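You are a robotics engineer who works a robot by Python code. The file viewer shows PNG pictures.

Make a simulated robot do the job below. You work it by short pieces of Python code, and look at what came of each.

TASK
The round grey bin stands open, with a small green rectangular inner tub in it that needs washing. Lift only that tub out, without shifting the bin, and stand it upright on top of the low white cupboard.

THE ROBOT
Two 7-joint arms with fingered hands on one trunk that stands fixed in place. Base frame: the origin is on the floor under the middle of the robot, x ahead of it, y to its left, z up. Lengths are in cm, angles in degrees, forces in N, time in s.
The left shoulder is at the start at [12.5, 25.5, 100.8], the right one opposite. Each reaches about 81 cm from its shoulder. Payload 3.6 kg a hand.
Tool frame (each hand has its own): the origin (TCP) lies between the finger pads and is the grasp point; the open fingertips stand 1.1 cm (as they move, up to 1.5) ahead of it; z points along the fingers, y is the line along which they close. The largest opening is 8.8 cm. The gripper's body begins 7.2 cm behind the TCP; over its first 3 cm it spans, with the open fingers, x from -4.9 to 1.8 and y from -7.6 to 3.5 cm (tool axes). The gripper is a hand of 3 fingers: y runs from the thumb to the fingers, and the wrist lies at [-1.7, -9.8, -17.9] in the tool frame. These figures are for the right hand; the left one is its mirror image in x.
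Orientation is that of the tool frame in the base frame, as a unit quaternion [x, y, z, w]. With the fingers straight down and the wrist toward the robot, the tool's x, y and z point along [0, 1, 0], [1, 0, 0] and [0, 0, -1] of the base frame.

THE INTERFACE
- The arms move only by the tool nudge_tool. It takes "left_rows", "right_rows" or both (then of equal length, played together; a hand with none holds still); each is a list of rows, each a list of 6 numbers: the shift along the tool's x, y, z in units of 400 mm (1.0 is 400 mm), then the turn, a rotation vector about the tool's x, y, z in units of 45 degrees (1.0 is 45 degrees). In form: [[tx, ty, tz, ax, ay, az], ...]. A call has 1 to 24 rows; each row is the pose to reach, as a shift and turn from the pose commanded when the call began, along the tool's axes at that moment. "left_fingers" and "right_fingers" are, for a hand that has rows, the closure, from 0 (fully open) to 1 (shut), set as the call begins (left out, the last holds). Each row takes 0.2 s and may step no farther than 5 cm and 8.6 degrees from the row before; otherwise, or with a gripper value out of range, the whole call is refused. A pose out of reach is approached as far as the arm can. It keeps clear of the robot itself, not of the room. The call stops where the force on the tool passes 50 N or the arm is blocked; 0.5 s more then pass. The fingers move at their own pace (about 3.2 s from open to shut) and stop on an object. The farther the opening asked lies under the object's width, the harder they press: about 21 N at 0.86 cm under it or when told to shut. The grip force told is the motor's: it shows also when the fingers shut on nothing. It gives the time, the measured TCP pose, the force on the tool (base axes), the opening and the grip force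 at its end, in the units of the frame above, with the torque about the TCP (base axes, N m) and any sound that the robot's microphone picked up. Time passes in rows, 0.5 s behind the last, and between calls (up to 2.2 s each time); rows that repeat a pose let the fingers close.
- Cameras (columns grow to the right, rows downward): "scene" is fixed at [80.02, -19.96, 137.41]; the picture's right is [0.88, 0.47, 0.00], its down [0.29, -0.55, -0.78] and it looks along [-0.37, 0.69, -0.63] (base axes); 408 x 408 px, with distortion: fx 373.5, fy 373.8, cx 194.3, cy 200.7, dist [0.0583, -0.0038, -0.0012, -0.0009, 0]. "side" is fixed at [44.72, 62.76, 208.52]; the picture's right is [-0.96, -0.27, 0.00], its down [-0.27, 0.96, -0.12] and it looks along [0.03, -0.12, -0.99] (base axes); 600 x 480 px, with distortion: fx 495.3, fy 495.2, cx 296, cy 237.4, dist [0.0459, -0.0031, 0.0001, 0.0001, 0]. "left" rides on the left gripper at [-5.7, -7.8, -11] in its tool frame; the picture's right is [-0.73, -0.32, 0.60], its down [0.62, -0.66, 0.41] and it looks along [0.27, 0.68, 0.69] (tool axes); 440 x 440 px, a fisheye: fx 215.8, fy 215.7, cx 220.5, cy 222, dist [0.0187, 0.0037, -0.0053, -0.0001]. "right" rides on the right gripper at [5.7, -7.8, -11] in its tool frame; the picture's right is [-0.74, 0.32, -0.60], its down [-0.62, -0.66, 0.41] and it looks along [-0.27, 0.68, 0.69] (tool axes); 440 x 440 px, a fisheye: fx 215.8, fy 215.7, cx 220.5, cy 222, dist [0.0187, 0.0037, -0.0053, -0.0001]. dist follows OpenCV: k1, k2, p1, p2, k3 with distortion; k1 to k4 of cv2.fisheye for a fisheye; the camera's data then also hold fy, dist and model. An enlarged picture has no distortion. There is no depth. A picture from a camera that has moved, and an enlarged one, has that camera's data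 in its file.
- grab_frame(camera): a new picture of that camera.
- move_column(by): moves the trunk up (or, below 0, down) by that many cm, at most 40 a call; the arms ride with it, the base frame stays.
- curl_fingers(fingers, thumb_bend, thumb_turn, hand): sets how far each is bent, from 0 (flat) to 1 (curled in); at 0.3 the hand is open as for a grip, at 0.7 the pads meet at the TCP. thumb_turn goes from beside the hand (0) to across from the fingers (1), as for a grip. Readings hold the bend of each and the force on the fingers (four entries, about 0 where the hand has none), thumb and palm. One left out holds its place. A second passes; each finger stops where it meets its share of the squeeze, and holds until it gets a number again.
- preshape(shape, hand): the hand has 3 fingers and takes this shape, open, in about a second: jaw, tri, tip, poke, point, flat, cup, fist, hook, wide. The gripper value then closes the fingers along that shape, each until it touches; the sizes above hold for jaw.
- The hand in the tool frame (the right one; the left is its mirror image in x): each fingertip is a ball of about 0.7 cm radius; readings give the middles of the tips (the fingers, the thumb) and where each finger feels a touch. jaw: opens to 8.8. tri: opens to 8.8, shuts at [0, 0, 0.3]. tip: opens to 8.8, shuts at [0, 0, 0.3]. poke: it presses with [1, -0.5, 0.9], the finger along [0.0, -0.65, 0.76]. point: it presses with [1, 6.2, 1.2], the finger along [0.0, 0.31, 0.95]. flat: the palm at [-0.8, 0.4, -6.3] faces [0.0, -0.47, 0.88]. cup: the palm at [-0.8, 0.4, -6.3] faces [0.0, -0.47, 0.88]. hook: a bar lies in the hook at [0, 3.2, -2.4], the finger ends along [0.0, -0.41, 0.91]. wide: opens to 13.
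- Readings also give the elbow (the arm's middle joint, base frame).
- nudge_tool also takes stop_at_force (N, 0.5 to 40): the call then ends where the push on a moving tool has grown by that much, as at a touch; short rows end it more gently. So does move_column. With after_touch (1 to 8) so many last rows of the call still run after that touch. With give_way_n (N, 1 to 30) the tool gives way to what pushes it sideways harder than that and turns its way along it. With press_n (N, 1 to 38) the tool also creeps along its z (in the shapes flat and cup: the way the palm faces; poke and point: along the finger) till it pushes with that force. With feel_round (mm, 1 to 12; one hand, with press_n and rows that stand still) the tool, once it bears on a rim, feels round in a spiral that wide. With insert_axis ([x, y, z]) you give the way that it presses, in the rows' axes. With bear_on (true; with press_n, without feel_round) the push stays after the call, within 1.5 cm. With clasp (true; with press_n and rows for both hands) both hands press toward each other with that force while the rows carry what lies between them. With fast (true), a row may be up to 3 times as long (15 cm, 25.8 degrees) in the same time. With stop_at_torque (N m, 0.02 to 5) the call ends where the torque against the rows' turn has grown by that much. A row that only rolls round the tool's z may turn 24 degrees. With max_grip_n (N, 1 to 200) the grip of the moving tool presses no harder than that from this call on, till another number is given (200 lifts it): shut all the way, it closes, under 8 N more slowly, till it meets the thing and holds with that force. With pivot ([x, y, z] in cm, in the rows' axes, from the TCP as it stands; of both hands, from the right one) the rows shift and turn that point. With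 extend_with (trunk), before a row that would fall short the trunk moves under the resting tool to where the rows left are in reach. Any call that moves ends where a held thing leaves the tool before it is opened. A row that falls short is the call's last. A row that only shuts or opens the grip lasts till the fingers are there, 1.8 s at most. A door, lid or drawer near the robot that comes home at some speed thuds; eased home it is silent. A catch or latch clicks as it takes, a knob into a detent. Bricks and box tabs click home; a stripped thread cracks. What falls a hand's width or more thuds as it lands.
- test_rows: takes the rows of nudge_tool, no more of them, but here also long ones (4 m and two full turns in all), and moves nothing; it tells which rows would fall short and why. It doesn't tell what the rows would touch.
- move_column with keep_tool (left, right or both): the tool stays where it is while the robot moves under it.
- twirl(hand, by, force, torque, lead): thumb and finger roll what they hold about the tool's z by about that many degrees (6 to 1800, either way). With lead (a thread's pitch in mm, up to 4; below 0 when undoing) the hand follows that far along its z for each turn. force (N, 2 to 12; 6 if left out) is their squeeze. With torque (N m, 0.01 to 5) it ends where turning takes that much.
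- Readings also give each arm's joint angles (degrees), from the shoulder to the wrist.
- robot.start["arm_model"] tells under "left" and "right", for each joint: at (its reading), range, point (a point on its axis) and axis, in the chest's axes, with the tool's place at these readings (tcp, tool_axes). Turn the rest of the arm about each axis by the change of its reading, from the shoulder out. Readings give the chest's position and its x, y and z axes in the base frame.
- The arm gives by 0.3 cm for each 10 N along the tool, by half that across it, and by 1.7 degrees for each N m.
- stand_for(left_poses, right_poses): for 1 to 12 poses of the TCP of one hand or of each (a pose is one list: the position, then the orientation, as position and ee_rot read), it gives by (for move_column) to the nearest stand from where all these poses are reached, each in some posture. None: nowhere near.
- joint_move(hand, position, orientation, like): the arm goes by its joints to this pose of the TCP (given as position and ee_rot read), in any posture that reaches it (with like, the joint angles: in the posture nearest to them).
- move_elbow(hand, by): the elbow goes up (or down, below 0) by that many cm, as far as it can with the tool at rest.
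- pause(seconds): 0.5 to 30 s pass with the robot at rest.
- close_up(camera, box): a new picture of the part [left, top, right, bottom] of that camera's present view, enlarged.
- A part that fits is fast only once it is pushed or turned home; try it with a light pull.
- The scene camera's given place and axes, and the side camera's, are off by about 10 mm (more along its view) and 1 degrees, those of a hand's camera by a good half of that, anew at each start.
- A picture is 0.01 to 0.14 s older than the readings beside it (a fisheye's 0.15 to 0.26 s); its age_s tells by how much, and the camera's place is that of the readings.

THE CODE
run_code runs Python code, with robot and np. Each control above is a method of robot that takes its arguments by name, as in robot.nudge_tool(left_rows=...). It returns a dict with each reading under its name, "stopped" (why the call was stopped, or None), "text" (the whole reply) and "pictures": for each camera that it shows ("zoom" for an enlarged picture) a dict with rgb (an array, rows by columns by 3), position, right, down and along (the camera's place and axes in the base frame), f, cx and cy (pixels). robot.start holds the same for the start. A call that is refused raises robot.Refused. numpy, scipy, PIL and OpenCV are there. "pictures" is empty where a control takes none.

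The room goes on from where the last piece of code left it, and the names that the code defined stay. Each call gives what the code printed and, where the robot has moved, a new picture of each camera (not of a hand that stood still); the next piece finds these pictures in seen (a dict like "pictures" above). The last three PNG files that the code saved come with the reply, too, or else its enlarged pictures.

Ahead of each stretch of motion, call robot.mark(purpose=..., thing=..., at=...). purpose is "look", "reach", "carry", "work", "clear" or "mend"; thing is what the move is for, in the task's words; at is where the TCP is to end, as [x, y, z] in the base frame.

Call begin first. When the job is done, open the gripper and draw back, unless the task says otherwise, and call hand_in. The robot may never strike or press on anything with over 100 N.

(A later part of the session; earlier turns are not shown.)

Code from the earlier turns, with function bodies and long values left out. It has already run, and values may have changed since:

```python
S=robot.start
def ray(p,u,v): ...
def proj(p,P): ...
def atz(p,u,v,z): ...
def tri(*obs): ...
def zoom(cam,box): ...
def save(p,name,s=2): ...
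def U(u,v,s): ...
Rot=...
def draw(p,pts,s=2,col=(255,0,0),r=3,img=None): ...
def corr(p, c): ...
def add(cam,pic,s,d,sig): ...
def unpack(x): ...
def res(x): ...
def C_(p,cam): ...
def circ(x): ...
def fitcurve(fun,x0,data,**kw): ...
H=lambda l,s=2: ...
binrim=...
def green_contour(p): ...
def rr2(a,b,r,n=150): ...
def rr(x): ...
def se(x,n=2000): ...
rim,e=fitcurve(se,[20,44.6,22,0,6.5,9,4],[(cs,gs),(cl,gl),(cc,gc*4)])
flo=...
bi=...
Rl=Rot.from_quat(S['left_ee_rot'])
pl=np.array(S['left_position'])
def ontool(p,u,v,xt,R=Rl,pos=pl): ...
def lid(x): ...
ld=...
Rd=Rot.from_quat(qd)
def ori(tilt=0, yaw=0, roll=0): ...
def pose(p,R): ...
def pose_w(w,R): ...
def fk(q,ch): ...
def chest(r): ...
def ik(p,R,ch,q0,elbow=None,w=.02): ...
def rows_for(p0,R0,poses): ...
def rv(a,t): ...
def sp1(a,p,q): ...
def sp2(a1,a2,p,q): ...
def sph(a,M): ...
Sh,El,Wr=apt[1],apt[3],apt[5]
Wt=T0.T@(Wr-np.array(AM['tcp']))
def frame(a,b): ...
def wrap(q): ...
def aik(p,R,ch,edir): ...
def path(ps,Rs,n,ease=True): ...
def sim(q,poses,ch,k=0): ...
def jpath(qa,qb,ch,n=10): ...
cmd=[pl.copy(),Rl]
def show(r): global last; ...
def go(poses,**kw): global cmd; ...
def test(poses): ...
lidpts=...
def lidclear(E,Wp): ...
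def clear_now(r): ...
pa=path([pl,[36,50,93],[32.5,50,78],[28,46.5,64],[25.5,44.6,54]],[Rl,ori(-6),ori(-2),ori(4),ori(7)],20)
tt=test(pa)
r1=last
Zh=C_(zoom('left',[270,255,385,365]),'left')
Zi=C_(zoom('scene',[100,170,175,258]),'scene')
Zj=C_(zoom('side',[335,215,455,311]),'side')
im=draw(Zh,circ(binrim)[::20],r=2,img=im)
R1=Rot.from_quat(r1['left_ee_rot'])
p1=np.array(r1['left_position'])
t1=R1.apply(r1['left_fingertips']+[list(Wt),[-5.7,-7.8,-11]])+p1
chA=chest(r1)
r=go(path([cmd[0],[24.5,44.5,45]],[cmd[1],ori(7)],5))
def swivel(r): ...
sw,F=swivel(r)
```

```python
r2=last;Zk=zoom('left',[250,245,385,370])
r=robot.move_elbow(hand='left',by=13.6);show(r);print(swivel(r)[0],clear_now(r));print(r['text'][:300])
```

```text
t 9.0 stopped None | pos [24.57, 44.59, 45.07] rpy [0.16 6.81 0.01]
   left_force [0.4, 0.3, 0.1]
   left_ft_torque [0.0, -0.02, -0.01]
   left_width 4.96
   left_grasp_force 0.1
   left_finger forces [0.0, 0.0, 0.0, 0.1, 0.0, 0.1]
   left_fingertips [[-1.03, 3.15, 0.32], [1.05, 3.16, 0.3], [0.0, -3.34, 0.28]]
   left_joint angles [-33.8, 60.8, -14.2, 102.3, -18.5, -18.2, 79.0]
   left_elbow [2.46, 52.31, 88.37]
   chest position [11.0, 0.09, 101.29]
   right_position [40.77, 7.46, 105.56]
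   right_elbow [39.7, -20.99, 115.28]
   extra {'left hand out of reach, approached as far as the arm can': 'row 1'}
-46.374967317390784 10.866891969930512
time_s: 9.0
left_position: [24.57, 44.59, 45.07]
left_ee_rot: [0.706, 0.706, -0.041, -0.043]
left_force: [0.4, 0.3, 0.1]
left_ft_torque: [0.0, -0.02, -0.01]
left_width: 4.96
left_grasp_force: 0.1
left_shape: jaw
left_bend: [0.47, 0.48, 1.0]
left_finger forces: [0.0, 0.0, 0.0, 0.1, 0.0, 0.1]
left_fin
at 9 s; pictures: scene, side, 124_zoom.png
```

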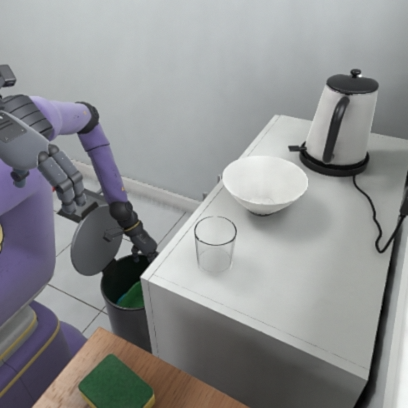

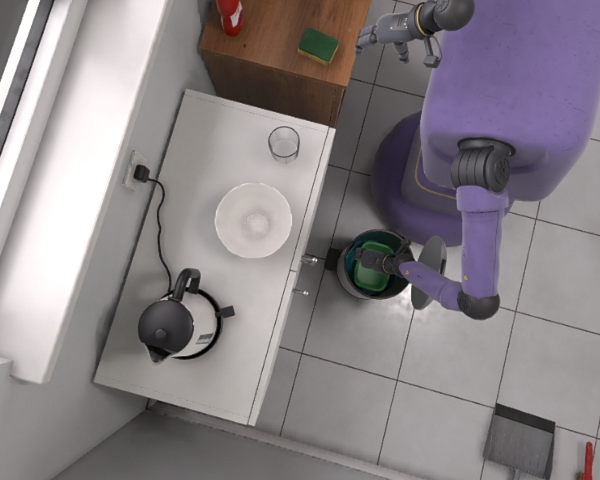

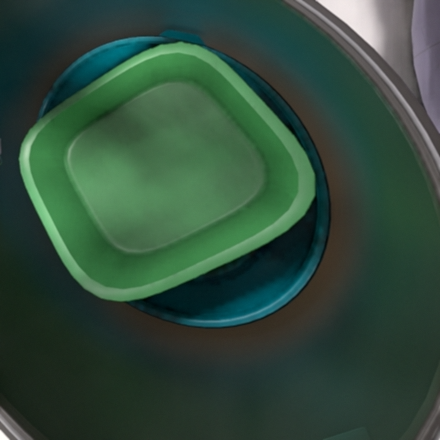

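```python
r3=last;q3=np.array(r3['left_joint angles']);ch3=chest(r3)
print(r3['text'][-400:])
chB=(np.array([15.8,.2,89.2]),Rot.from_euler('y',23,degrees=True).as_matrix())
np.set_printoptions(precision=1)
for k in (0,.008):
    o=sim(q3,[(np.array([24.5,44.5,33]),ori(7))]*2,chB,k)
    ps=[(np.array([25,44.5,z]),ori(7)) for z in (33,30,27,24,21,19.3)]
    for (p,R),(q,E,e) in zip(ps,sim(o[-1][0],ps,chB,k)): print(k,p,q,E,round(lidclear(E,p+R.apply(Wt)),1))
for z in (41,38):
  for ex in (-.15,0):
    tg=[q for q in aik([24.5,44.5,z],ori(7),ch3,[ex,1,0])[0] if q[5]<0][0];print(tg);jpath(q3,tg,ch3,4)
np.set_printoptions(precision=2)
```

```text
r forces: [0.1, 0.0, 0.0, 0.1, 0.1, 0.1]
right_fingertips: [[1.04, 5.05, 0.24], [-1.03, 5.16, 0.37], [-0.08, -5.08, 0.09]]
right_joint angles: [132.2, -3.8, -66.8, 101.6, 83.4, -115.4, 101.7]
right_elbow: [39.7, -20.99, 115.28]
trunk travel left (down, up): [-15.4, 60.3]
chest position: [11.0, 0.09, 101.29]
chest axes: [[0.9605, -0.0004, -0.2783], [-0.0001, 1.0, -0.0016], [0.2783, 0.0015, 0.9605]]
0 [25.  44.5 33. ] [-35.7  55.5  -7.3 102.6 -24.5 -14.7  79.5] [ 3.5 51.  76.8] 5.5
0 [25.  44.5 30. ] [-28.7  51.7 -11.8  95.4 -25.9 -11.7  78. ] [ 3.6 49.6 74.1] 4.2
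0 [25.  44.5 27. ] [-22.6  47.4 -14.8  87.5 -27.7  -8.2  76.5] [ 3.8 48.  71.4] 3.0
0 [25.  44.5 24. ] [-17.   42.4 -16.   78.6 -30.   -3.9  74.8] [ 4.4 46.  68.8] 2.0
0 [25.  44.5 21. ] [-11.6  36.8 -15.2  68.5 -32.9   1.5  72.3] [ 5.2 43.6 66.1] 1.5
0 [25.  44.5 19.3] [ -8.3  33.3 -13.7  62.  -34.6   5.1  70.1] [ 6.  42.1 64.5] 1.5
0.008 [25.  44.5 33. ] [-36.3  52.2  -3.9 102.6 -13.6 -13.5  65.5] [ 2.3 50.1 76.3] 4.8
0.008 [25.  44.5 30. ] [-29.6  48.4  -7.9  95.4 -11.6 -10.6  60.3] [ 2.4 48.6 73.6] 3.4
0.008 [25.  44.5 27. ] [-23.5  44.7 -11.1  87.5  -9.8  -7.2  55.5] [ 3.  47.1 71. ] 2.3
0.008 [25.  44.5 24. ] [-17.5  41.  -13.8  78.6  -8.2  -3.4  51.1] [ 3.9 45.5 68.5] 1.7
0.008 [25.  44.5 21. ] [-11.4  37.4 -16.3  68.6  -6.8   1.2  47.1] [ 5.4 43.8 66.2] 1.6
0.008 [25.  44.5 19.3] [ -7.6  35.3 -17.8  62.   -5.    4.3  44. ] [ 6.5 42.8 64.8] 2.0
[  3.8  69.  -66.   91.4 -49.  -26.  127.1]
   0.0 tcp [24.5 44.4 45.3] fing [30.7 44.4 46.6] wr [16.8 46.  64.2] el [ 2.3 52.3 88.5] z [-11.5   0.6 -99.3] y [ 99.3  -0.1 -11.5]
   0.2 tcp [24.5 42.9 43.5] fing [30.7 43.  44.7] wr [17.1 44.8 62.5] el [ 4.5 52.5 87.4] z [-13.1  -1.4 -99.1] y [ 99.1   0.3 -13.1]
   0.5 tcp [24.5 42.5 42.2] fing [30.7 42.5 43.4] wr [17.2 44.4 61.2] el [ 6.8 52.8 86.9] z [-13.6  -1.8 -99. ] y [ 99.1   0.4 -13.7]
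   0.8 tcp [24.5 43.  41.4] fing [30.7 43.1 42.5] wr [17.1 44.9 60.4] el [ 8.9 53.2 86.9] z [-13.3  -1.2 -99.1] y [ 99.1   0.2 -13.3]
   1.0 tcp [24.5 44.5 41. ] fing [30.7 44.5 42.2] wr [17.  46.2 59.9] el [10.8 53.6 87.2] z [-12.2  -0.  -99.3] y [ 99.3  -0.  -12.2]
[ 22.1  70.4 -90.   91.4 -50.9 -31.4 136.4]
   0.0 tcp [24.5 44.4 45.3] fing [30.7 44.4 46.6] wr [16.8 46.  64.2] el [ 2.3 52.3 88.5] z [-11.5   0.6 -99.3] y [ 99.3  -0.1 -11.5]
   0.2 tcp [24.5 41.4 43. ] fing [30.7 41.5 44.1] wr [17.4 43.7 62. ] el [ 5.5 52.5 86.9] z [-14.1  -3.4 -98.9] y [ 99.   -0.  -14.1]
   0.5 tcp [24.5 40.5 41.5] fing [30.7 40.6 42.6] wr [17.5 42.9 60.6] el [ 8.6 52.8 86.3] z [-15.1  -4.  -98.8] y [ 98.9  -0.4 -15.1]
   0.8 tcp [24.5 41.6 40.8] fing [30.7 41.7 41.9] wr [17.4 43.8 59.9] el [11.5 53.3 86.6] z [-14.3  -2.4 -98.9] y [ 99.   -0.4 -14.3]
   1.0 tcp [24.5 44.5 41. ] fing [30.7 44.5 42.2] wr [17.  46.2 59.9] el [14.  53.8 87.7] z [-12.2  -0.  -99.3] y [ 99.3  -0.  -12.2]
[  8.1  63.9 -70.6  83.1 -54.9 -24.8 133.3]
   0.0 tcp [24.5 44.4 45.3] fing [30.7 44.4 46.6] wr [16.8 46.  64.2] el [ 2.3 52.3 88.5] z [-11.5   0.6 -99.3] y [ 99.3  -0.1 -11.5]
   0.2 tcp [24.  43.1 42.6] fing [30.2 43.3 43.8] wr [16.7 44.9 61.6] el [ 4.3 52.2 86.8] z [-13.5  -1.5 -99.1] y [ 99.1   2.1 -13.6]
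   0.5 tcp [23.9 42.7 40.5] fing [30.1 42.9 41.6] wr [16.7 44.4 59.6] el [ 6.6 52.1 85.6] z [-14.2  -2.  -99. ] y [ 98.9   2.8 -14.3]
   0.8 tcp [24.  43.1 38.9] fing [30.2 43.3 40.1] wr [16.7 44.8 58. ] el [ 8.9 52.1 84.9] z [-13.7  -1.4 -99.1] y [ 99.    2.  -13.7]
   1.0 tcp [24.5 44.5 38. ] fing [30.7 44.5 39.2] wr [17.  46.2 56.9] el [11.3 52.2 84.7] z [-12.2  -0.  -99.3] y [ 99.3  -0.  -12.2]
[ 21.7  64.9 -90.   83.1 -55.2 -30.  141.3]
   0.0 tcp [24.5 44.4 45.3] fing [30.7 44.4 46.6] wr [16.8 46.  64.2] el [ 2.3 52.3 88.5] z [-11.5   0.6 -99.3] y [ 99.3  -0.1 -11.5]
   0.2 tcp [23.8 41.9 42.1] fing [30.  42.1 43.2] wr [16.8 43.9 61.2] el [ 5.1 52.1 86.4] z [-15.   -3.3 -98.8] y [ 98.8   2.5 -15. ]
   0.5 tcp [23.5 41.  39.8] fing [29.8 41.3 40.8] wr [16.7 43.1 59. ] el [ 8.1 52.1 85.1] z [-16.1  -4.  -98.6] y [ 98.6   3.  -16.2]
   0.8 tcp [23.8 41.9 38.4] fing [30.  42.1 39.5] wr [16.7 43.8 57.5] el [11.2 52.2 84.7] z [-15.   -2.5 -98.8] y [ 98.8   2.1 -15. ]
   1.0 tcp [24.5 44.5 38. ] fing [30.7 44.5 39.2] wr [17.  46.2 56.9] el [14.1 52.4 85.1] z [-12.2  -0.  -99.3] y [ 99.3  -0.  -12.2]
at 9 s; pictures: none, as the robot has not moved
```

```python
tg=[q for q in aik([24.5,44.5,41],ori(7),ch3,[0,1,0])[0] if q[5]<0][0]
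np.set_printoptions(precision=1)
ok=True
for k in (0,.008):
    o=sim(tg,[(np.array([24.5,44.5,29]),ori(7))]*2,chB,k)
    ps=[(np.array([25,44.5,z]),ori(7)) for z in (29,27,24,21,19.3)]
    for (p,R),(q,E,e) in zip(ps,sim(o[-1][0],ps,chB,k)):
        c=lidclear(E,p+R.apply(Wt));ok&=c>6.5;print(k,p,q,E,round(c,1))
np.set_printoptions(precision=2)
if ok:
    robot.mark(purpose='reach',thing='green tub',at=[24.2,44.5,41])
    r=robot.joint_move(hand='left',position=[24.2,44.5,41],orientation=[float(v) for v in ori(7).as_quat()],like=[float(v) for v in tg]);show(r);print(swivel(r)[0],clear_now(r))
    cmd=[np.array([24.2,44.5,41]),ori(7)]
```

```text
0 [25.  44.5 29. ] [ 21.5  71.1 -88.   92.8 -57.2 -35.8 140.9] [17.1 54.1 75.8] 10.9
0 [25.  44.5 27. ] [ 21.4  67.5 -87.8  87.5 -59.4 -34.7 143.4] [17.  53.2 74. ] 10.7
0 [25.  44.5 24. ] [ 21.4  61.8 -87.5  78.7 -63.7 -33.  148.2] [17.  51.7 71.4] 10.4
0 [25.  44.5 21. ] [ 21.5  55.7 -87.5  68.6 -69.7 -31.3 155. ] [17.  49.7 68.7] 10.1
0 [25.  44.5 19.3] [ 21.9  51.9 -87.9  62.  -74.  -30.6 160.1] [17.  48.3 67.1] 10.0
0.008 [25.  44.5 29. ] [  9.2  70.4 -72.2  92.8 -57.6 -32.  136.6] [15.1 54.  75.7] 10.6
0.008 [25.  44.5 27. ] [  6.2  66.1 -66.9  87.5 -60.5 -29.  137.1] [14.1 53.  73.9] 10.0
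0.008 [25.  44.5 24. ] [  4.4  59.5 -61.5  78.6 -67.4 -24.6 140.2] [13.  51.1 71.1] 9.0
0.008 [25.  44.5 21. ] [  5.   52.7 -58.3  68.6 -78.8 -20.8 148.2] [12.4 48.9 68.3] 8.0
0.008 [25.  44.5 19.3] [  7.1  49.1 -59.3  62.  -87.  -20.2 156. ] [12.7 47.5 66.8] 8.0
t 11.8 stopped None | pos [24.2, 44.44, 40.96] rpy [-0.17  7.13 -0.17]
   left_force [0.3, 0.7, 0.8]
   left_ft_torque [0.0, -0.02, -0.03]
   left_width 4.96
   left_grasp_force 0.1
   left_finger forces [0.1, 0.0, 0.0, 0.0, 0.0, 0.0]
   left_fingertips [[-1.03, 3.15, 0.32], [1.05, 3.16, 0.3], [0.0, -3.34, 0.28]]
   left_joint angles [17.9, 70.8, -85.3, 92.3, -51.4, -31.1, 135.2]
   left_elbow [13.11, 54.03, 87.87]
   chest position [10.98, 0.09, 101.33]
   right_position [40.73, 7.46, 105.59]
   right_elbow [39.85, -20.53, 115.66]
   extra {}
-14.943784711137011 10.869380645529615
at 12 s; pictures: scene, left, side
```

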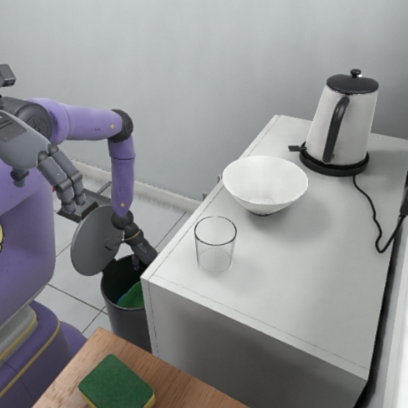

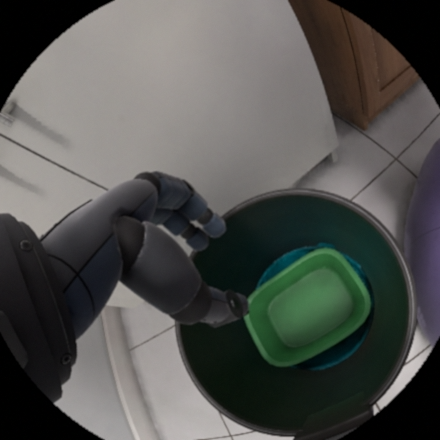

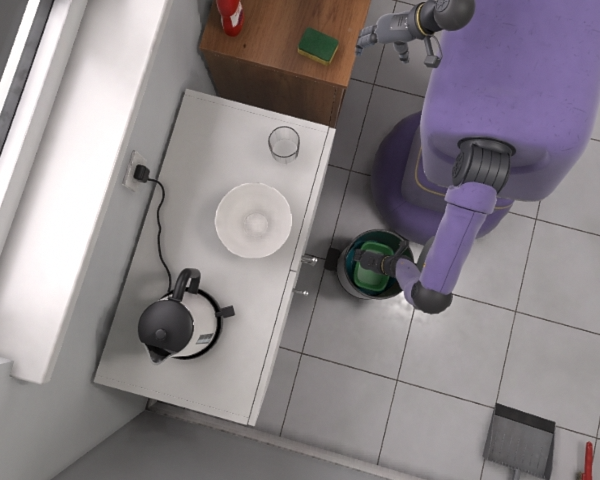

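```python
r4=last;Zm=zoom('left',[235,238,385,378])
robot.mark(purpose='reach',thing='green tub',at=[24.2,44.5,29])
r=robot.move_column(by=-12,stop_at_force=4);show(r);print(swivel(r)[0],clear_now(r),r['chest axes'],r['trunk travel left (down, up)'])
```

```text
t 20.7 stopped None | pos [24.31, 44.42, 28.97] rpy [-0.17  7.13 -0.17]
   left_force [-0.2, 0.3, 0.4]
   left_ft_torque [0.0, -0.02, -0.01]
   left_width 4.96
   left_grasp_force 0.0
   left_finger forces [0.1, 0.0, 0.0, 0.0, 0.1, 0.0]
   left_fingertips [[-1.03, 3.15, 0.32], [1.05, 3.16, 0.3], [0.0, -3.34, 0.28]]
   left_joint angles [-20.4, 61.4, -30.0, 93.6, -59.6, -20.2, 122.1]
   left_elbow [8.55, 52.04, 75.29]
   chest position [16.98, 0.09, 89.09]
   right_position [40.67, 7.32, 93.47]
   right_elbow [43.54, -19.68, 106.02]
   extra {}
-23.0651613216153 6.995112697409794 [[0.9025, -0.0007, -0.4307], [0.0, 1.0, -0.0015], [0.4307, 0.0014, 0.9025]] [-3.4, 72.3]
at 21 s; pictures: scene, right, left, side, 129_zoom.png
```

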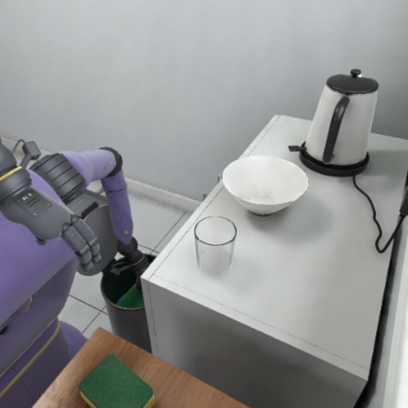

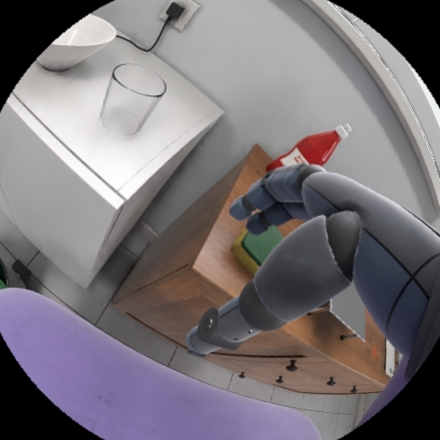

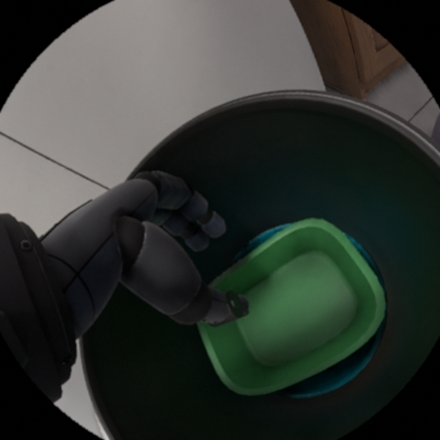

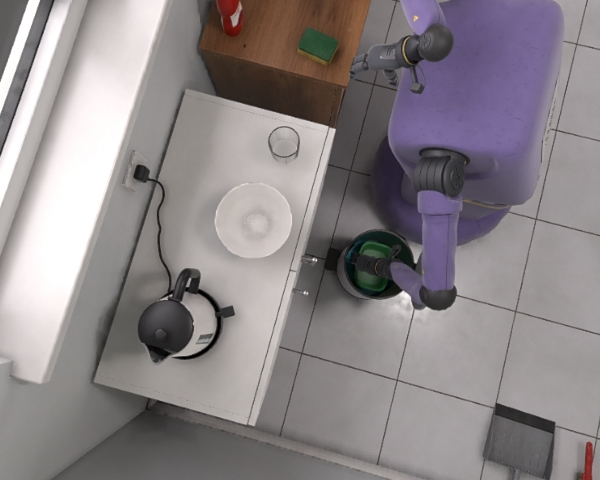

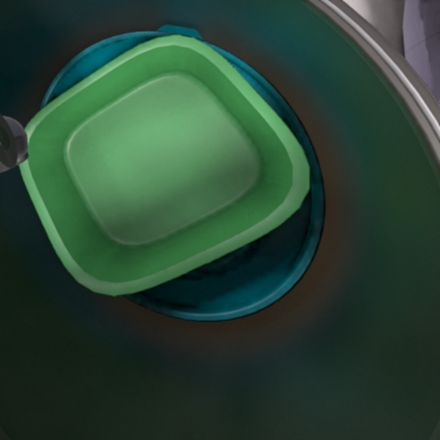

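```python
r5=last;q5=np.array(r5['left_joint angles']);ch5=chest(r5);p5=np.array(r5['left_position']);R5=Rot.from_quat(r5['left_ee_rot'])
cmd=[p5.copy(),R5]
F5=seen['left']
def gam(p,g=.55):
    q=dict(p);q['rgb']=(255*(p['rgb']/255.)**g).astype(np.uint8);return q
Zn=zoom('left',[150,170,340,330]);Zo=C_(zoom('side',[330,215,470,327]),'side')
f5=gam(C_(F5,'left'));im=draw(f5,se(rim)[::20],s=3,r=2);im=draw(f5,se(flo)[::20],s=3,r=2,img=im);im=draw(f5,circ(binrim)[::10],s=3,r=2,img=im);im=draw(f5,circ(bi)[::10],s=3,r=2,img=im,col=(255,255,0));im=draw(f5,R5.apply(r5['left_fingertips'])+p5,s=3,img=im);save(im,'a.png',1)
zn=gam(C_(Zn,'left'));im=draw(zn,se(rim)[::20],r=2);im=draw(zn,R5.apply(r5['left_fingertips'])+p5,img=im);save(im,'b.png',1)
im=draw(Zo,circ(binrim)[::20],r=2);im=draw(Zo,lid(ld)[::20],r=2,img=im);save(im,'c.png',1)
np.set_printoptions(precision=1)
ps=[(np.array([24.8,44.5,z]),ori(7)) for z in (27,25,23,21,19.5)]
for k in (0,.004):
    for (p,R),(q,E,e) in zip(ps,sim(q5,ps,ch5,k)): print(k,p,q,E,round(lidclear(E,p+R.apply(Wt)),1))
print('drift check');ch4=chest(r4)
for k in (0,.001,.003):
    q=np.array(r4['left_joint angles'])
    for t in np.linspace(0,1,13)[1:]:
        ch=(ch4[0]*(1-t)+ch5[0]*t,Rot.from_euler('y',16.2+9.3*t,degrees=True).as_matrix());q,E,e=sim(q,[(np.array([24.2,44.4,41-12*t]),ori(7))],ch,k)[0]
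    print(k,q,E)
for z in (29,26):
  for ex in (0,.2,.4):
    o=[q for q in aik([24.5,44.5,z],ori(7),ch5,[ex,1,0])[0] if q[5]<0]
    if o: print(o[0]);jpath(q5,o[0],ch5,2)
np.set_printoptions(precision=2)
```

```text
0 [24.8 44.5 27. ] [-15.9  57.2 -30.9  87.8 -61.5 -16.9 121.7] [ 8.3 50.8 73.1] 6.3
0 [24.8 44.5 25. ] [-13.7  52.3 -29.4  82.1 -67.7 -13.2 124.1] [ 7.7 49.2 71.1] 5.2
0 [24.8 44.5 23. ] [-12.   46.5 -25.6  75.9 -79.7  -8.5 130.7] [ 7.  47.1 69. ] 3.9
0 [24.8 44.5 21. ] [ -7.1  44.5 -29.9  69.1 -98.3  -9.3 149.7] [ 8.1 46.2 67.4] 4.2
0 [24.8 44.5 19.5] [  -1.6   44.6  -38.    63.4 -104.1  -12.7  159.4] [ 9.9 46.  66.4] 5.4
0.004 [24.8 44.5 27. ] [-17.1  56.1 -28.5  87.8 -60.5 -15.6 119.2] [ 7.9 50.5 73. ] 6.0
0.004 [24.8 44.5 25. ] [-15.7  49.7 -24.3  82.1 -65.  -10.3 118. ] [ 6.6 48.5 70.8] 4.3
0.004 [24.8 44.5 23. ] [-14.7  41.3 -16.1  75.9 -71.6  -2.6 115.3] [ 5.2 45.4 68.2] 2.4
0.004 [24.8 44.5 21. ] [-12.3  31.7  -5.8  69.1 -72.9   6.4 104.4] [ 4.4 41.5 65.5] 0.6
0.004 [24.8 44.5 19.5] [ -9.2  27.5  -1.9  63.4 -68.7  10.5  94.3] [ 5.1 39.7 63.9] 1.0
drift check
0 [ 17.1  71.2 -82.8  93.2 -60.3 -36.8 141.8] [17.  54.  75.8]
0.001 [ 10.7  70.8 -74.6  93.2 -60.7 -34.8 139.9] [15.9 54.  75.8]
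0.003 [ -0.4  69.2 -59.9  93.2 -61.3 -30.9 136. ] [13.9 53.7 75.8]
[ 23.2  71.5 -90.   93.1 -59.6 -38.  143.3]
   0.0 tcp [24.2 44.4 29.2] fing [30.4 44.4 30.5] wr [16.6 46.1 48.1] el [ 8.6 52.1 75.3] z [-12.   -0.  -99.3] y [ 99.3  -0.3 -12. ]
   0.5 tcp [25.  41.5 28.2] fing [31.2 41.5 29.4] wr [17.5 44.1 47. ] el [13.8 53.  74.3] z [-12.3  -4.1 -99.2] y [ 99.2  -2.  -12.2]
   1.0 tcp [24.5 44.5 29. ] fing [30.7 44.5 30.2] wr [17.  46.2 47.9] el [18.  54.1 75.8] z [-12.2  -0.  -99.3] y [ 99.3  -0.  -12.2]
[  48.4   69.  -122.8   93.1  -56.8  -46.1  150.8]
   0.0 tcp [24.2 44.4 29.2] fing [30.4 44.4 30.5] wr [16.6 46.1 48.1] el [ 8.6 52.1 75.3] z [-12.   -0.  -99.3] y [ 99.3  -0.3 -12. ]
   0.5 tcp [25.  38.3 27.3] fing [31.2 38.4 28.5] wr [17.6 41.8 46.1] el [16.  52.5 72.9] z [-13.1  -8.9 -98.7] y [ 99.1  -2.4 -12.9]
   1.0 tcp [24.5 44.5 29. ] fing [30.7 44.5 30.2] wr [17.  46.2 47.9] el [22.3 53.6 75.4] z [-12.2  -0.  -99.3] y [ 99.3  -0.  -12.2]
[  62.8   63.5 -144.2   93.1  -53.4  -53.2  157.2]
   0.0 tcp [24.2 44.4 29.2] fing [30.4 44.4 30.5] wr [16.6 46.1 48.1] el [ 8.6 52.1 75.3] z [-12.   -0.  -99.3] y [ 99.3  -0.3 -12. ]
   0.5 tcp [24.  35.1 26.5] fing [30.3 35.4 27.6] wr [17.  39.4 45.2] el [17.4 51.7 71.4] z [-14.7 -14.2 -97.9] y [ 98.9  -0.7 -14.7]
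   1.0 tcp [24.5 44.5 29. ] fing [30.7 44.5 30.2] wr [17.  46.2 47.9] el [26.  52.5 74.7] z [-12.2  -0.  -99.3] y [ 99.3  -0.  -12.2]
[ 23.3  66.1 -90.   85.  -62.6 -36.6 147.1]
   0.0 tcp [24.2 44.4 29.2] fing [30.4 44.4 30.5] wr [16.6 46.1 48.1] el [ 8.6 52.1 75.3] z [-12.   -0.  -99.3] y [ 99.3  -0.3 -12. ]
   0.5 tcp [24.1 41.9 26.6] fing [30.3 42.  27.8] wr [16.8 44.2 45.6] el [13.3 52.3 73.1] z [-13.5  -3.9 -99. ] y [ 99.1   0.5 -13.6]
   1.0 tcp [24.5 44.5 26. ] fing [30.7 44.5 27.2] wr [17.  46.2 44.9] el [17.9 52.7 73.1] z [-12.2  -0.  -99.3] y [ 99.3  -0.  -12.2]
[  42.1   64.2 -116.6   85.   -58.7  -44.2  153.7]
   0.0 tcp [24.2 44.4 29.2] fing [30.4 44.4 30.5] wr [16.6 46.1 48.1] el [ 8.6 52.1 75.3] z [-12.   -0.  -99.3] y [ 99.3  -0.3 -12. ]
   0.5 tcp [23.7 39.2 25.8] fing [29.9 39.4 26.9] wr [16.6 42.2 44.8] el [15.1 51.9 72. ] z [-14.8  -8.  -98.6] y [ 98.9   1.2 -14.9]
   1.0 tcp [24.5 44.5 26. ] fing [30.7 44.5 27.2] wr [17.  46.2 44.9] el [21.8 52.4 72.8] z [-12.2  -0.  -99.3] y [ 99.3  -0.  -12.2]
[  54.8   59.8 -136.3   85.   -54.6  -50.8  159.6]
   0.0 tcp [24.2 44.4 29.2] fing [30.4 44.4 30.5] wr [16.6 46.1 48.1] el [ 8.6 52.1 75.3] z [-12.   -0.  -99.3] y [ 99.3  -0.3 -12. ]
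   0.5 tcp [22.7 36.4 25. ] fing [28.9 36.8 26. ] wr [15.9 40.  44. ] el [16.3 51.2 70.7] z [-16.6 -12.7 -97.8] y [ 98.5   3.1 -17.1]
   1.0 tcp [24.5 44.5 26. ] fing [30.7 44.5 27.2] wr [17.  46.2 44.9] el [25.2 51.4 72.2] z [-12.2  -0.  -99.3] y [ 99.3  -0.  -12.2]
at 21 s; pictures: a.png, b.png, c.png
```

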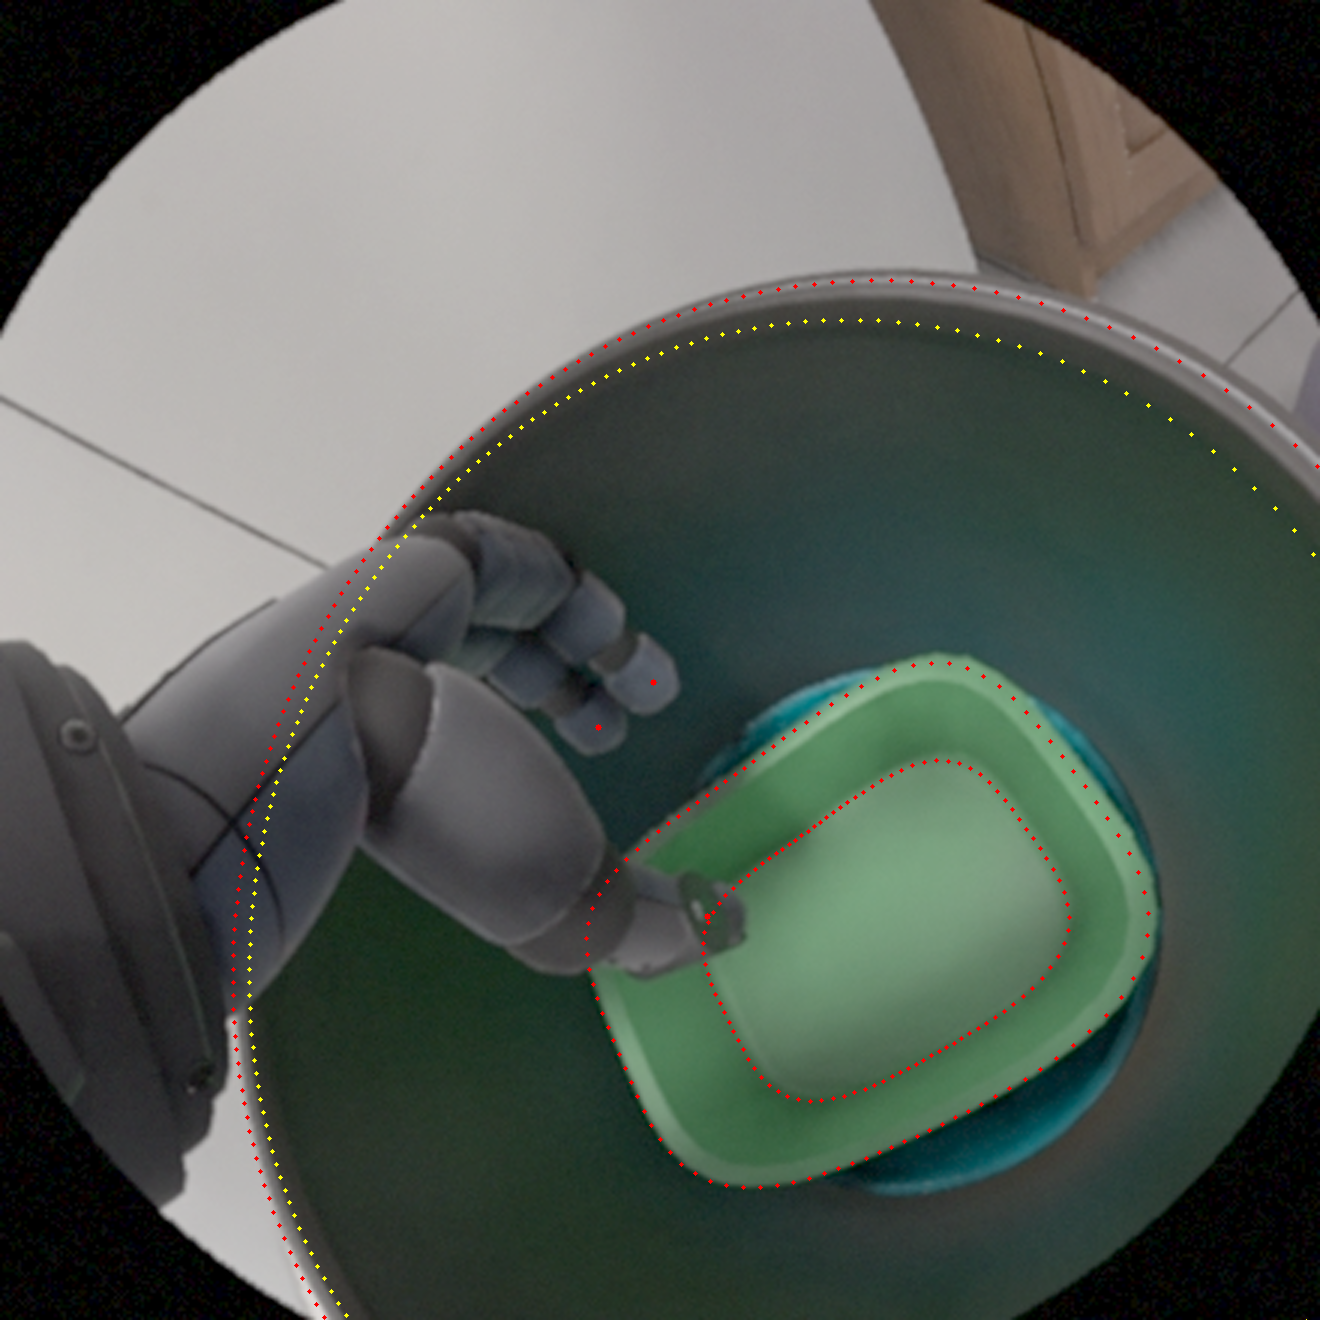

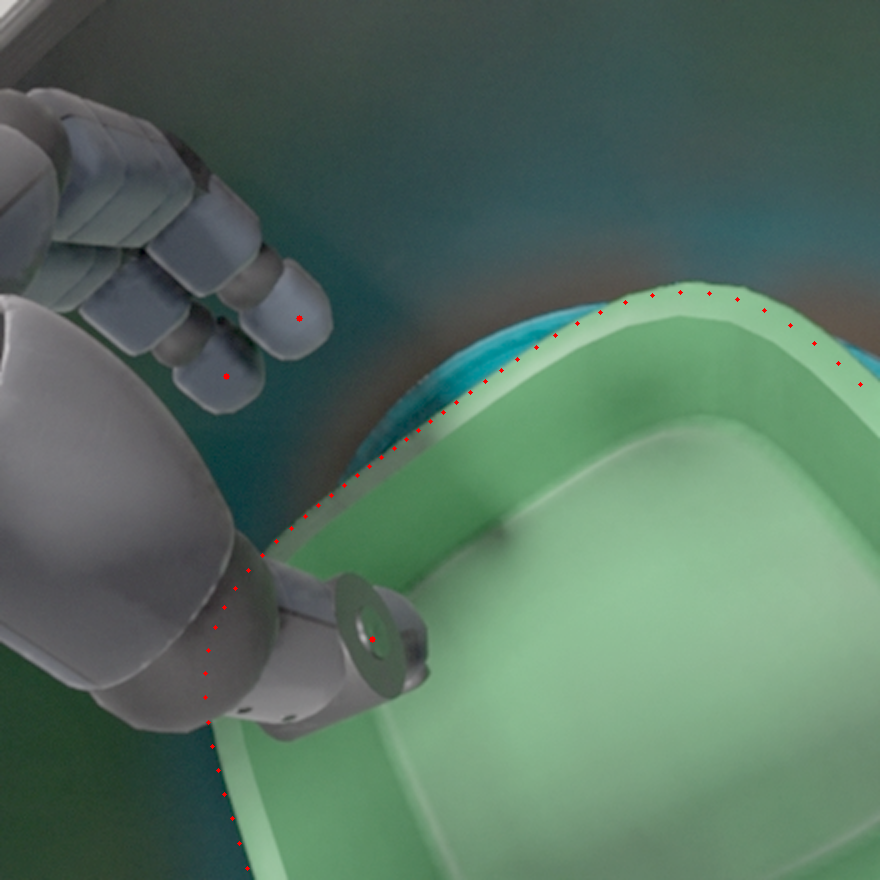

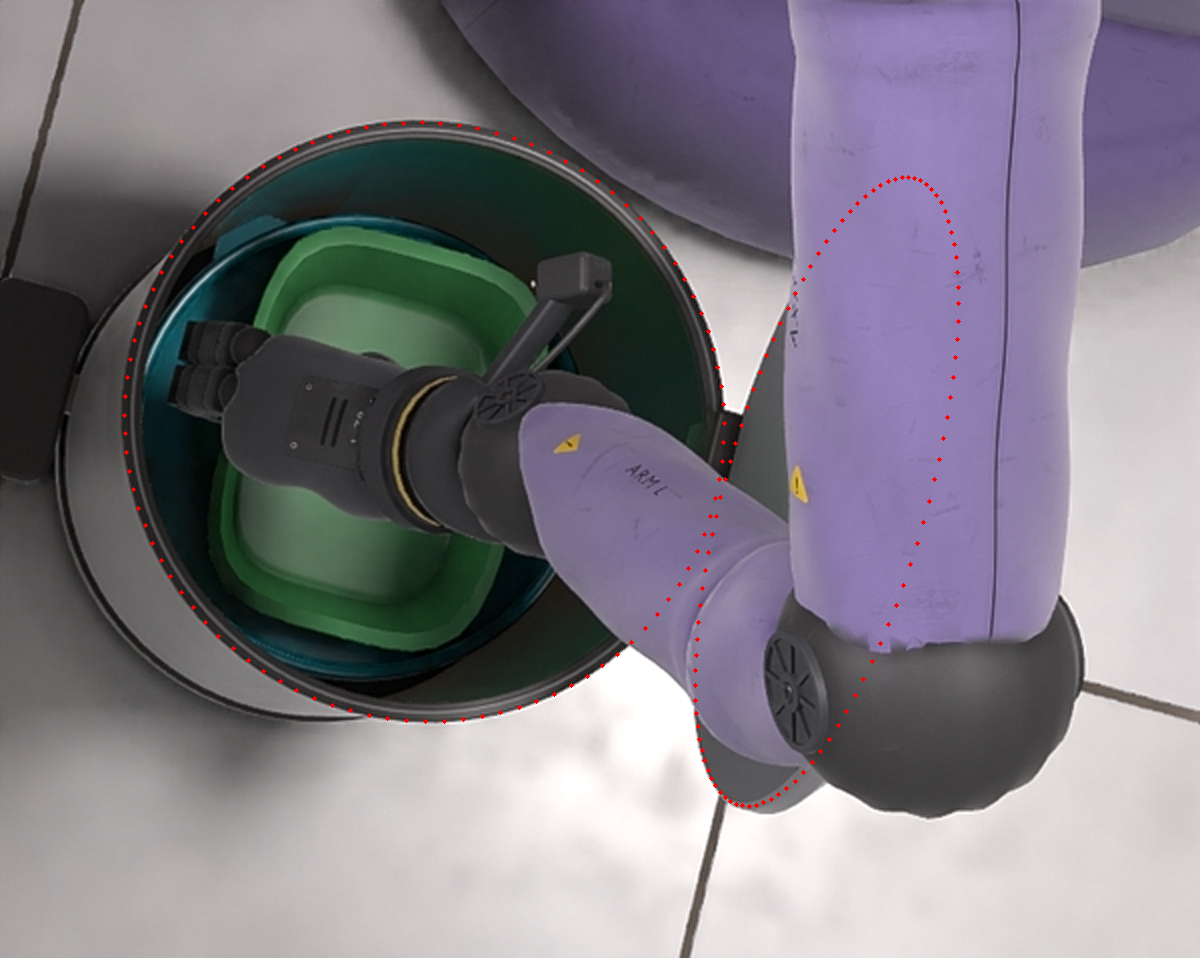

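```python
print('knuckle',[R5.inv().apply(atz(Zo,*U(u,v,2),31.7)-p5) for u,v in [(187,322),(168,402)]])
print('cam',[R5.inv().apply(atz(Zo,*U(u,v,2),43.5)-p5) for u,v in [(590,253),(611,262),(540,260)]])
HP=np.array([[-2,5.8,-3.4],[2,5.8,-3.4],[-1.8,3.9,0],[1.8,3.9,0],[4.7,2,-8],[-7.8,-10.8,-12.5],[-8,-8,-11.5],[-6,-11.3,-13]])
def binclear(p,R):
    P=R.apply(HP)+p;d=11.5-np.hypot(P[:,0]-20.1,P[:,1]-44.55);h=np.maximum(P[:,2]-35.2,0);return np.where(h>0,np.hypot(d,h),d).min()
def jcheck(qa,qb,ch):
    o=[]
    for t in np.linspace(0,1,9):
        p,R,pts=fk(qa*(1-t)+qb*t,ch);o.append([binclear(p,R),lidclear(pts[3],pts[5]),(p+R.apply([0,3.15,.3]))[2]-.75,p[1]])
    return np.array(o).min(0)
def post(p,R,ex,ch=None): return [q for q in aik(p,R,ch or ch5,[ex,1,0])[0] if q[5]<0][0]
for x,z,ex in [(23.5,26,0),(23,26,.1),(23.8,27.5,-.08),(23.8,27,0)]:
    qa=post([x,44.5,z],ori(7),ex);print(x,z,ex,qa.round(),jcheck(q5,qa,ch5))
qa=post([23.8,44.5,27.3],ori(7),-.03)
for x,z,ex in [(24.6,24.5,.2),(24.6,24.5,.3),(24.6,24.5,.4)]:
    qb=post([x,44.5,z],ori(7),ex);print(x,z,ex,qb.round(),jcheck(qa,qb,ch5))
    ps=[(np.array([x,44.5,z]),ori(7)) for x,z in [(24.7,23),(24.8,21),(24.9,19.4),(25.1,19.4),(25.3,19.4),(25.6,19.4),(25.6,22),(25.6,26),(25.6,31),(25.6,36),(25.6,41)]]
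    for k in (.004,.01,.02): print('  ',k,[round(float(lidclear(E,p+R.apply(Wt))),1) for (p,R),(q,E,e) in zip(ps,sim(qb,ps,ch5,k))])
```

```text
knuckle [array([-1.43,  5.55, -3.44]), array([ 2.02,  5.46, -3.44])]
cam [array([ -6.95,  -9.37, -13.45]), array([ -6.82, -10.24, -13.34]), array([ -6.16,  -7.57, -13.68])]
23.5 26 0 [ 22.  66. -90.  85. -64. -38. 148.] [ 0.74  6.97 24.48 41.93]
23 26 0.1 [  31.   65. -104.   85.  -62.  -42.  152.] [ 0.54  6.97 24.22 40.74]
23.8 27.5 -0.08 [ 13.  68. -77.  89. -63. -35. 143.] [ 0.55  6.97 25.96 42.66]
23.8 27 0 [ 22.  68. -90.  88. -62. -38. 146.] [ 0.32  6.97 25.34 41.78]
24.6 24.5 0.2 [  40.   62. -114.   81.  -60.  -43.  155.] [ 0.64  9.23 23.05 43.99]
   0.004 [10.1, 9.9, 9.9, 10.1, 10.3, 10.6, 10.8, 11.1, 11.6, 11.9, 12.3]
   0.01 [10.1, 9.9, 9.9, 10.1, 10.3, 10.6, 10.0, 10.1, 11.0, 11.9, 12.3]
   0.02 [10.1, 9.9, 9.9, 9.5, 9.2, 9.0, 8.1, 7.7, 8.7, 10.2, 10.8]
24.6 24.5 0.3 [  46.   60. -124.   81.  -58.  -46.  158.] [ 0.64  8.98 23.05 43.46]
   0.004 [10.1, 9.9, 9.9, 10.1, 10.3, 10.6, 10.8, 11.1, 11.6, 11.9, 12.3]
   0.01 [10.1, 9.9, 9.9, 10.1, 10.3, 10.6, 10.4, 10.4, 11.1, 11.9, 12.3]
   0.02 [10.1, 9.9, 9.9, 9.8, 9.4, 9.2, 8.2, 7.8, 8.8, 10.4, 10.9]
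24.6 24.5 0.4 [  51.   58. -133.   81.  -55.  -49.  161.] [ 0.64  8.66 23.04 42.84]
   0.004 [10.1, 9.9, 9.9, 10.1, 10.3, 10.6, 10.8, 11.1, 11.6, 11.9, 12.3]
   0.01 [10.1, 9.9, 9.9, 10.1, 10.3, 10.6, 10.7, 10.6, 11.2, 11.9, 12.3]
   0.02 [10.1, 9.9, 9.9, 10.1, 9.6, 9.3, 8.3, 8.0, 8.9, 10.6, 10.7]
at 21 s; pictures: none, as the robot has not moved
```

```python
def jm(p,R,like):
    global cmd
    r=robot.joint_move(hand='left',position=[float(v) for v in p],orientation=[float(v) for v in R.as_quat()],like=[float(v) for v in like]);show(r);print('swivel',swivel(r)[0],'lid',clear_now(r))
    cmd=[np.array(p,float),R] if not r['stopped'] else [np.array(r['left_position']),Rot.from_quat(r['left_ee_rot'])]
    return r
pA=[23.5,44.9,27.3];pB=[24.6,44.5,24.5]
qa=post(pA,ori(7),-.02);qb=post(pB,ori(7),.24);print(jcheck(q5,qa,ch5),jcheck(qa,qb,ch5))
robot.mark(purpose='reach',thing='green tub',at=[24.9,44.5,19.4])
r=jm(pA,ori(7),qa)
c=jcheck(np.array(r['left_joint angles']),qb,chest(r));print(c)
if not r['stopped'] and c[0]>.45: r=jm(pB,ori(7),qb)
```

```text
[ 0.52  6.97 25.61 42.22] [ 0.64  8.98 23.05 44.02]
t 22.9 stopped None | pos [23.45, 44.98, 27.37] rpy [-0.17  7.13 -0.17]
   left_force [0.7, 0.3, 0.3]
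   left_ft_torque [-0.03, -0.01, -0.01]
   left_width 4.96
   left_grasp_force 0.0
   left_finger forces [0.0, 0.1, 0.0, 0.0, 0.0, 0.0]
   left_fingertips [[-1.03, 3.15, 0.32], [1.05, 3.16, 0.3], [0.0, -3.34, 0.28]]
   left_joint angles [16.0, 68.8, -82.2, 88.5, -64.4, -36.3, 145.9]
   left_elbow [16.7, 53.4, 74.77]
   chest position [16.99, 0.09, 89.06]
   right_position [40.65, 7.33, 93.5]
   right_elbow [43.48, -19.74, 106.17]
   extra {}
swivel 4.580170243820222 lid 9.208051850511815
[ 0.65  8.87 23.02 43.81]
t 24.5 stopped None | pos [24.58, 44.47, 24.56] rpy [0.16 7.13 0.01]
   left_force [-0.2, -0.9, 0.1]
   left_ft_torque [-0.05, -0.01, 0.0]
   left_width 4.96
   left_grasp_force 0.1
   left_finger forces [0.1, 0.1, 0.0, 0.1, 0.1, 0.0]
   left_fingertips [[-1.03, 3.15, 0.32], [1.05, 3.16, 0.3], [0.0, -3.34, 0.28]]
   left_joint angles [38.8, 62.3, -112.5, 81.4, -59.9, -42.9, 154.4]
   left_elbow [21.15, 51.72, 71.71]
   chest position [16.98, 0.09, 89.11]
   right_position [40.65, 7.33, 93.48]
   right_elbow [43.48, -19.74, 106.17]
   extra {}
swivel 14.834951378550942 lid 10.05509771698741
at 24 s; pictures: scene, left, side
```

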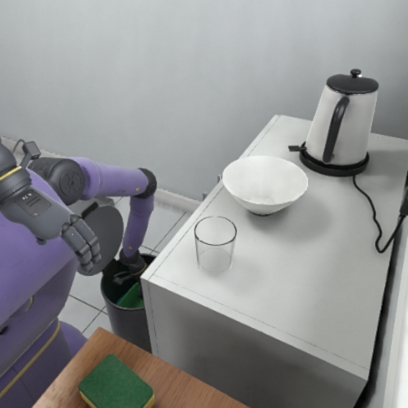

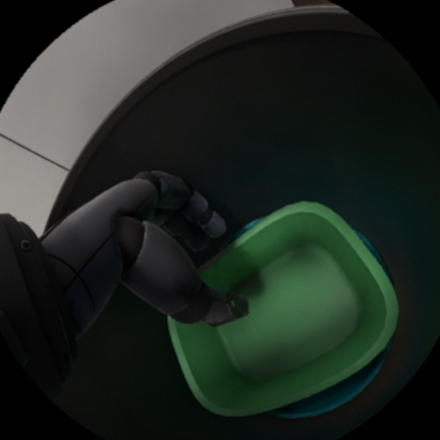

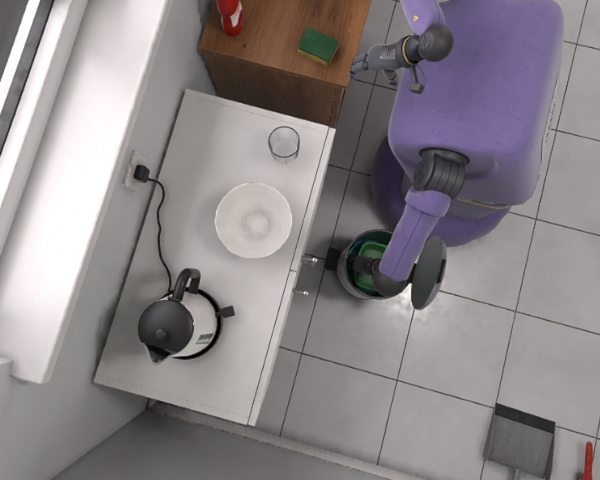

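```python
r6=last;F6=seen['left'];p6=np.array(r6['left_position']);R6=Rot.from_quat(r6['left_ee_rot'])
Zp=zoom('left',[160,170,330,320]);zp=gam(C_(Zp,'left'))
tp=R6.apply(r6['left_fingertips'])+p6;print(tp)
im=draw(zp,se(rim)[::20],r=2);im=draw(zp,tp,img=im);im=draw(zp,np.c_[tp[:,:2],[22.1]*3],img=im,col=(255,255,0));save(im,'a.png',1)
f6=gam(C_(F6,'left'));im=draw(f6,se(rim)[::20],s=3,r=2);im=draw(f6,se(flo)[::20],s=3,r=2,img=im);im=draw(f6,circ(bi)[::10],s=3,r=2,img=im,col=(255,255,0));save(im,'b.png',1)
g5=green_contour(F5);g5=g5[(g5[:,0]>255)|(g5[:,1]>335)][::5];g6=green_contour(F6);g6=g6[(g6[:,0]>255)|(g6[:,1]>335)][::5]
gm=green_contour(Zm);gm=gm[gm[:,0]>40][::10]
rim2,e=fitcurve(se,rim,[(C_(F5,'left'),g5),(C_(F6,'left'),g6),(Zh,green_contour(Zh)[::10]),(C_(Zk,'left'),green_contour(Zk)[::10]),(C_(Zm,'left'),gm)]);print(rim2,e)
```

```text
[[27.67 43.44 23.85]
 [27.68 45.52 23.87]
 [21.23 44.47 24.7 ]]
[20.05 44.36 22.34  0.19  6.62  8.93  3.86] 5.350886345319254
at 24 s; pictures: a.png, b.png
```

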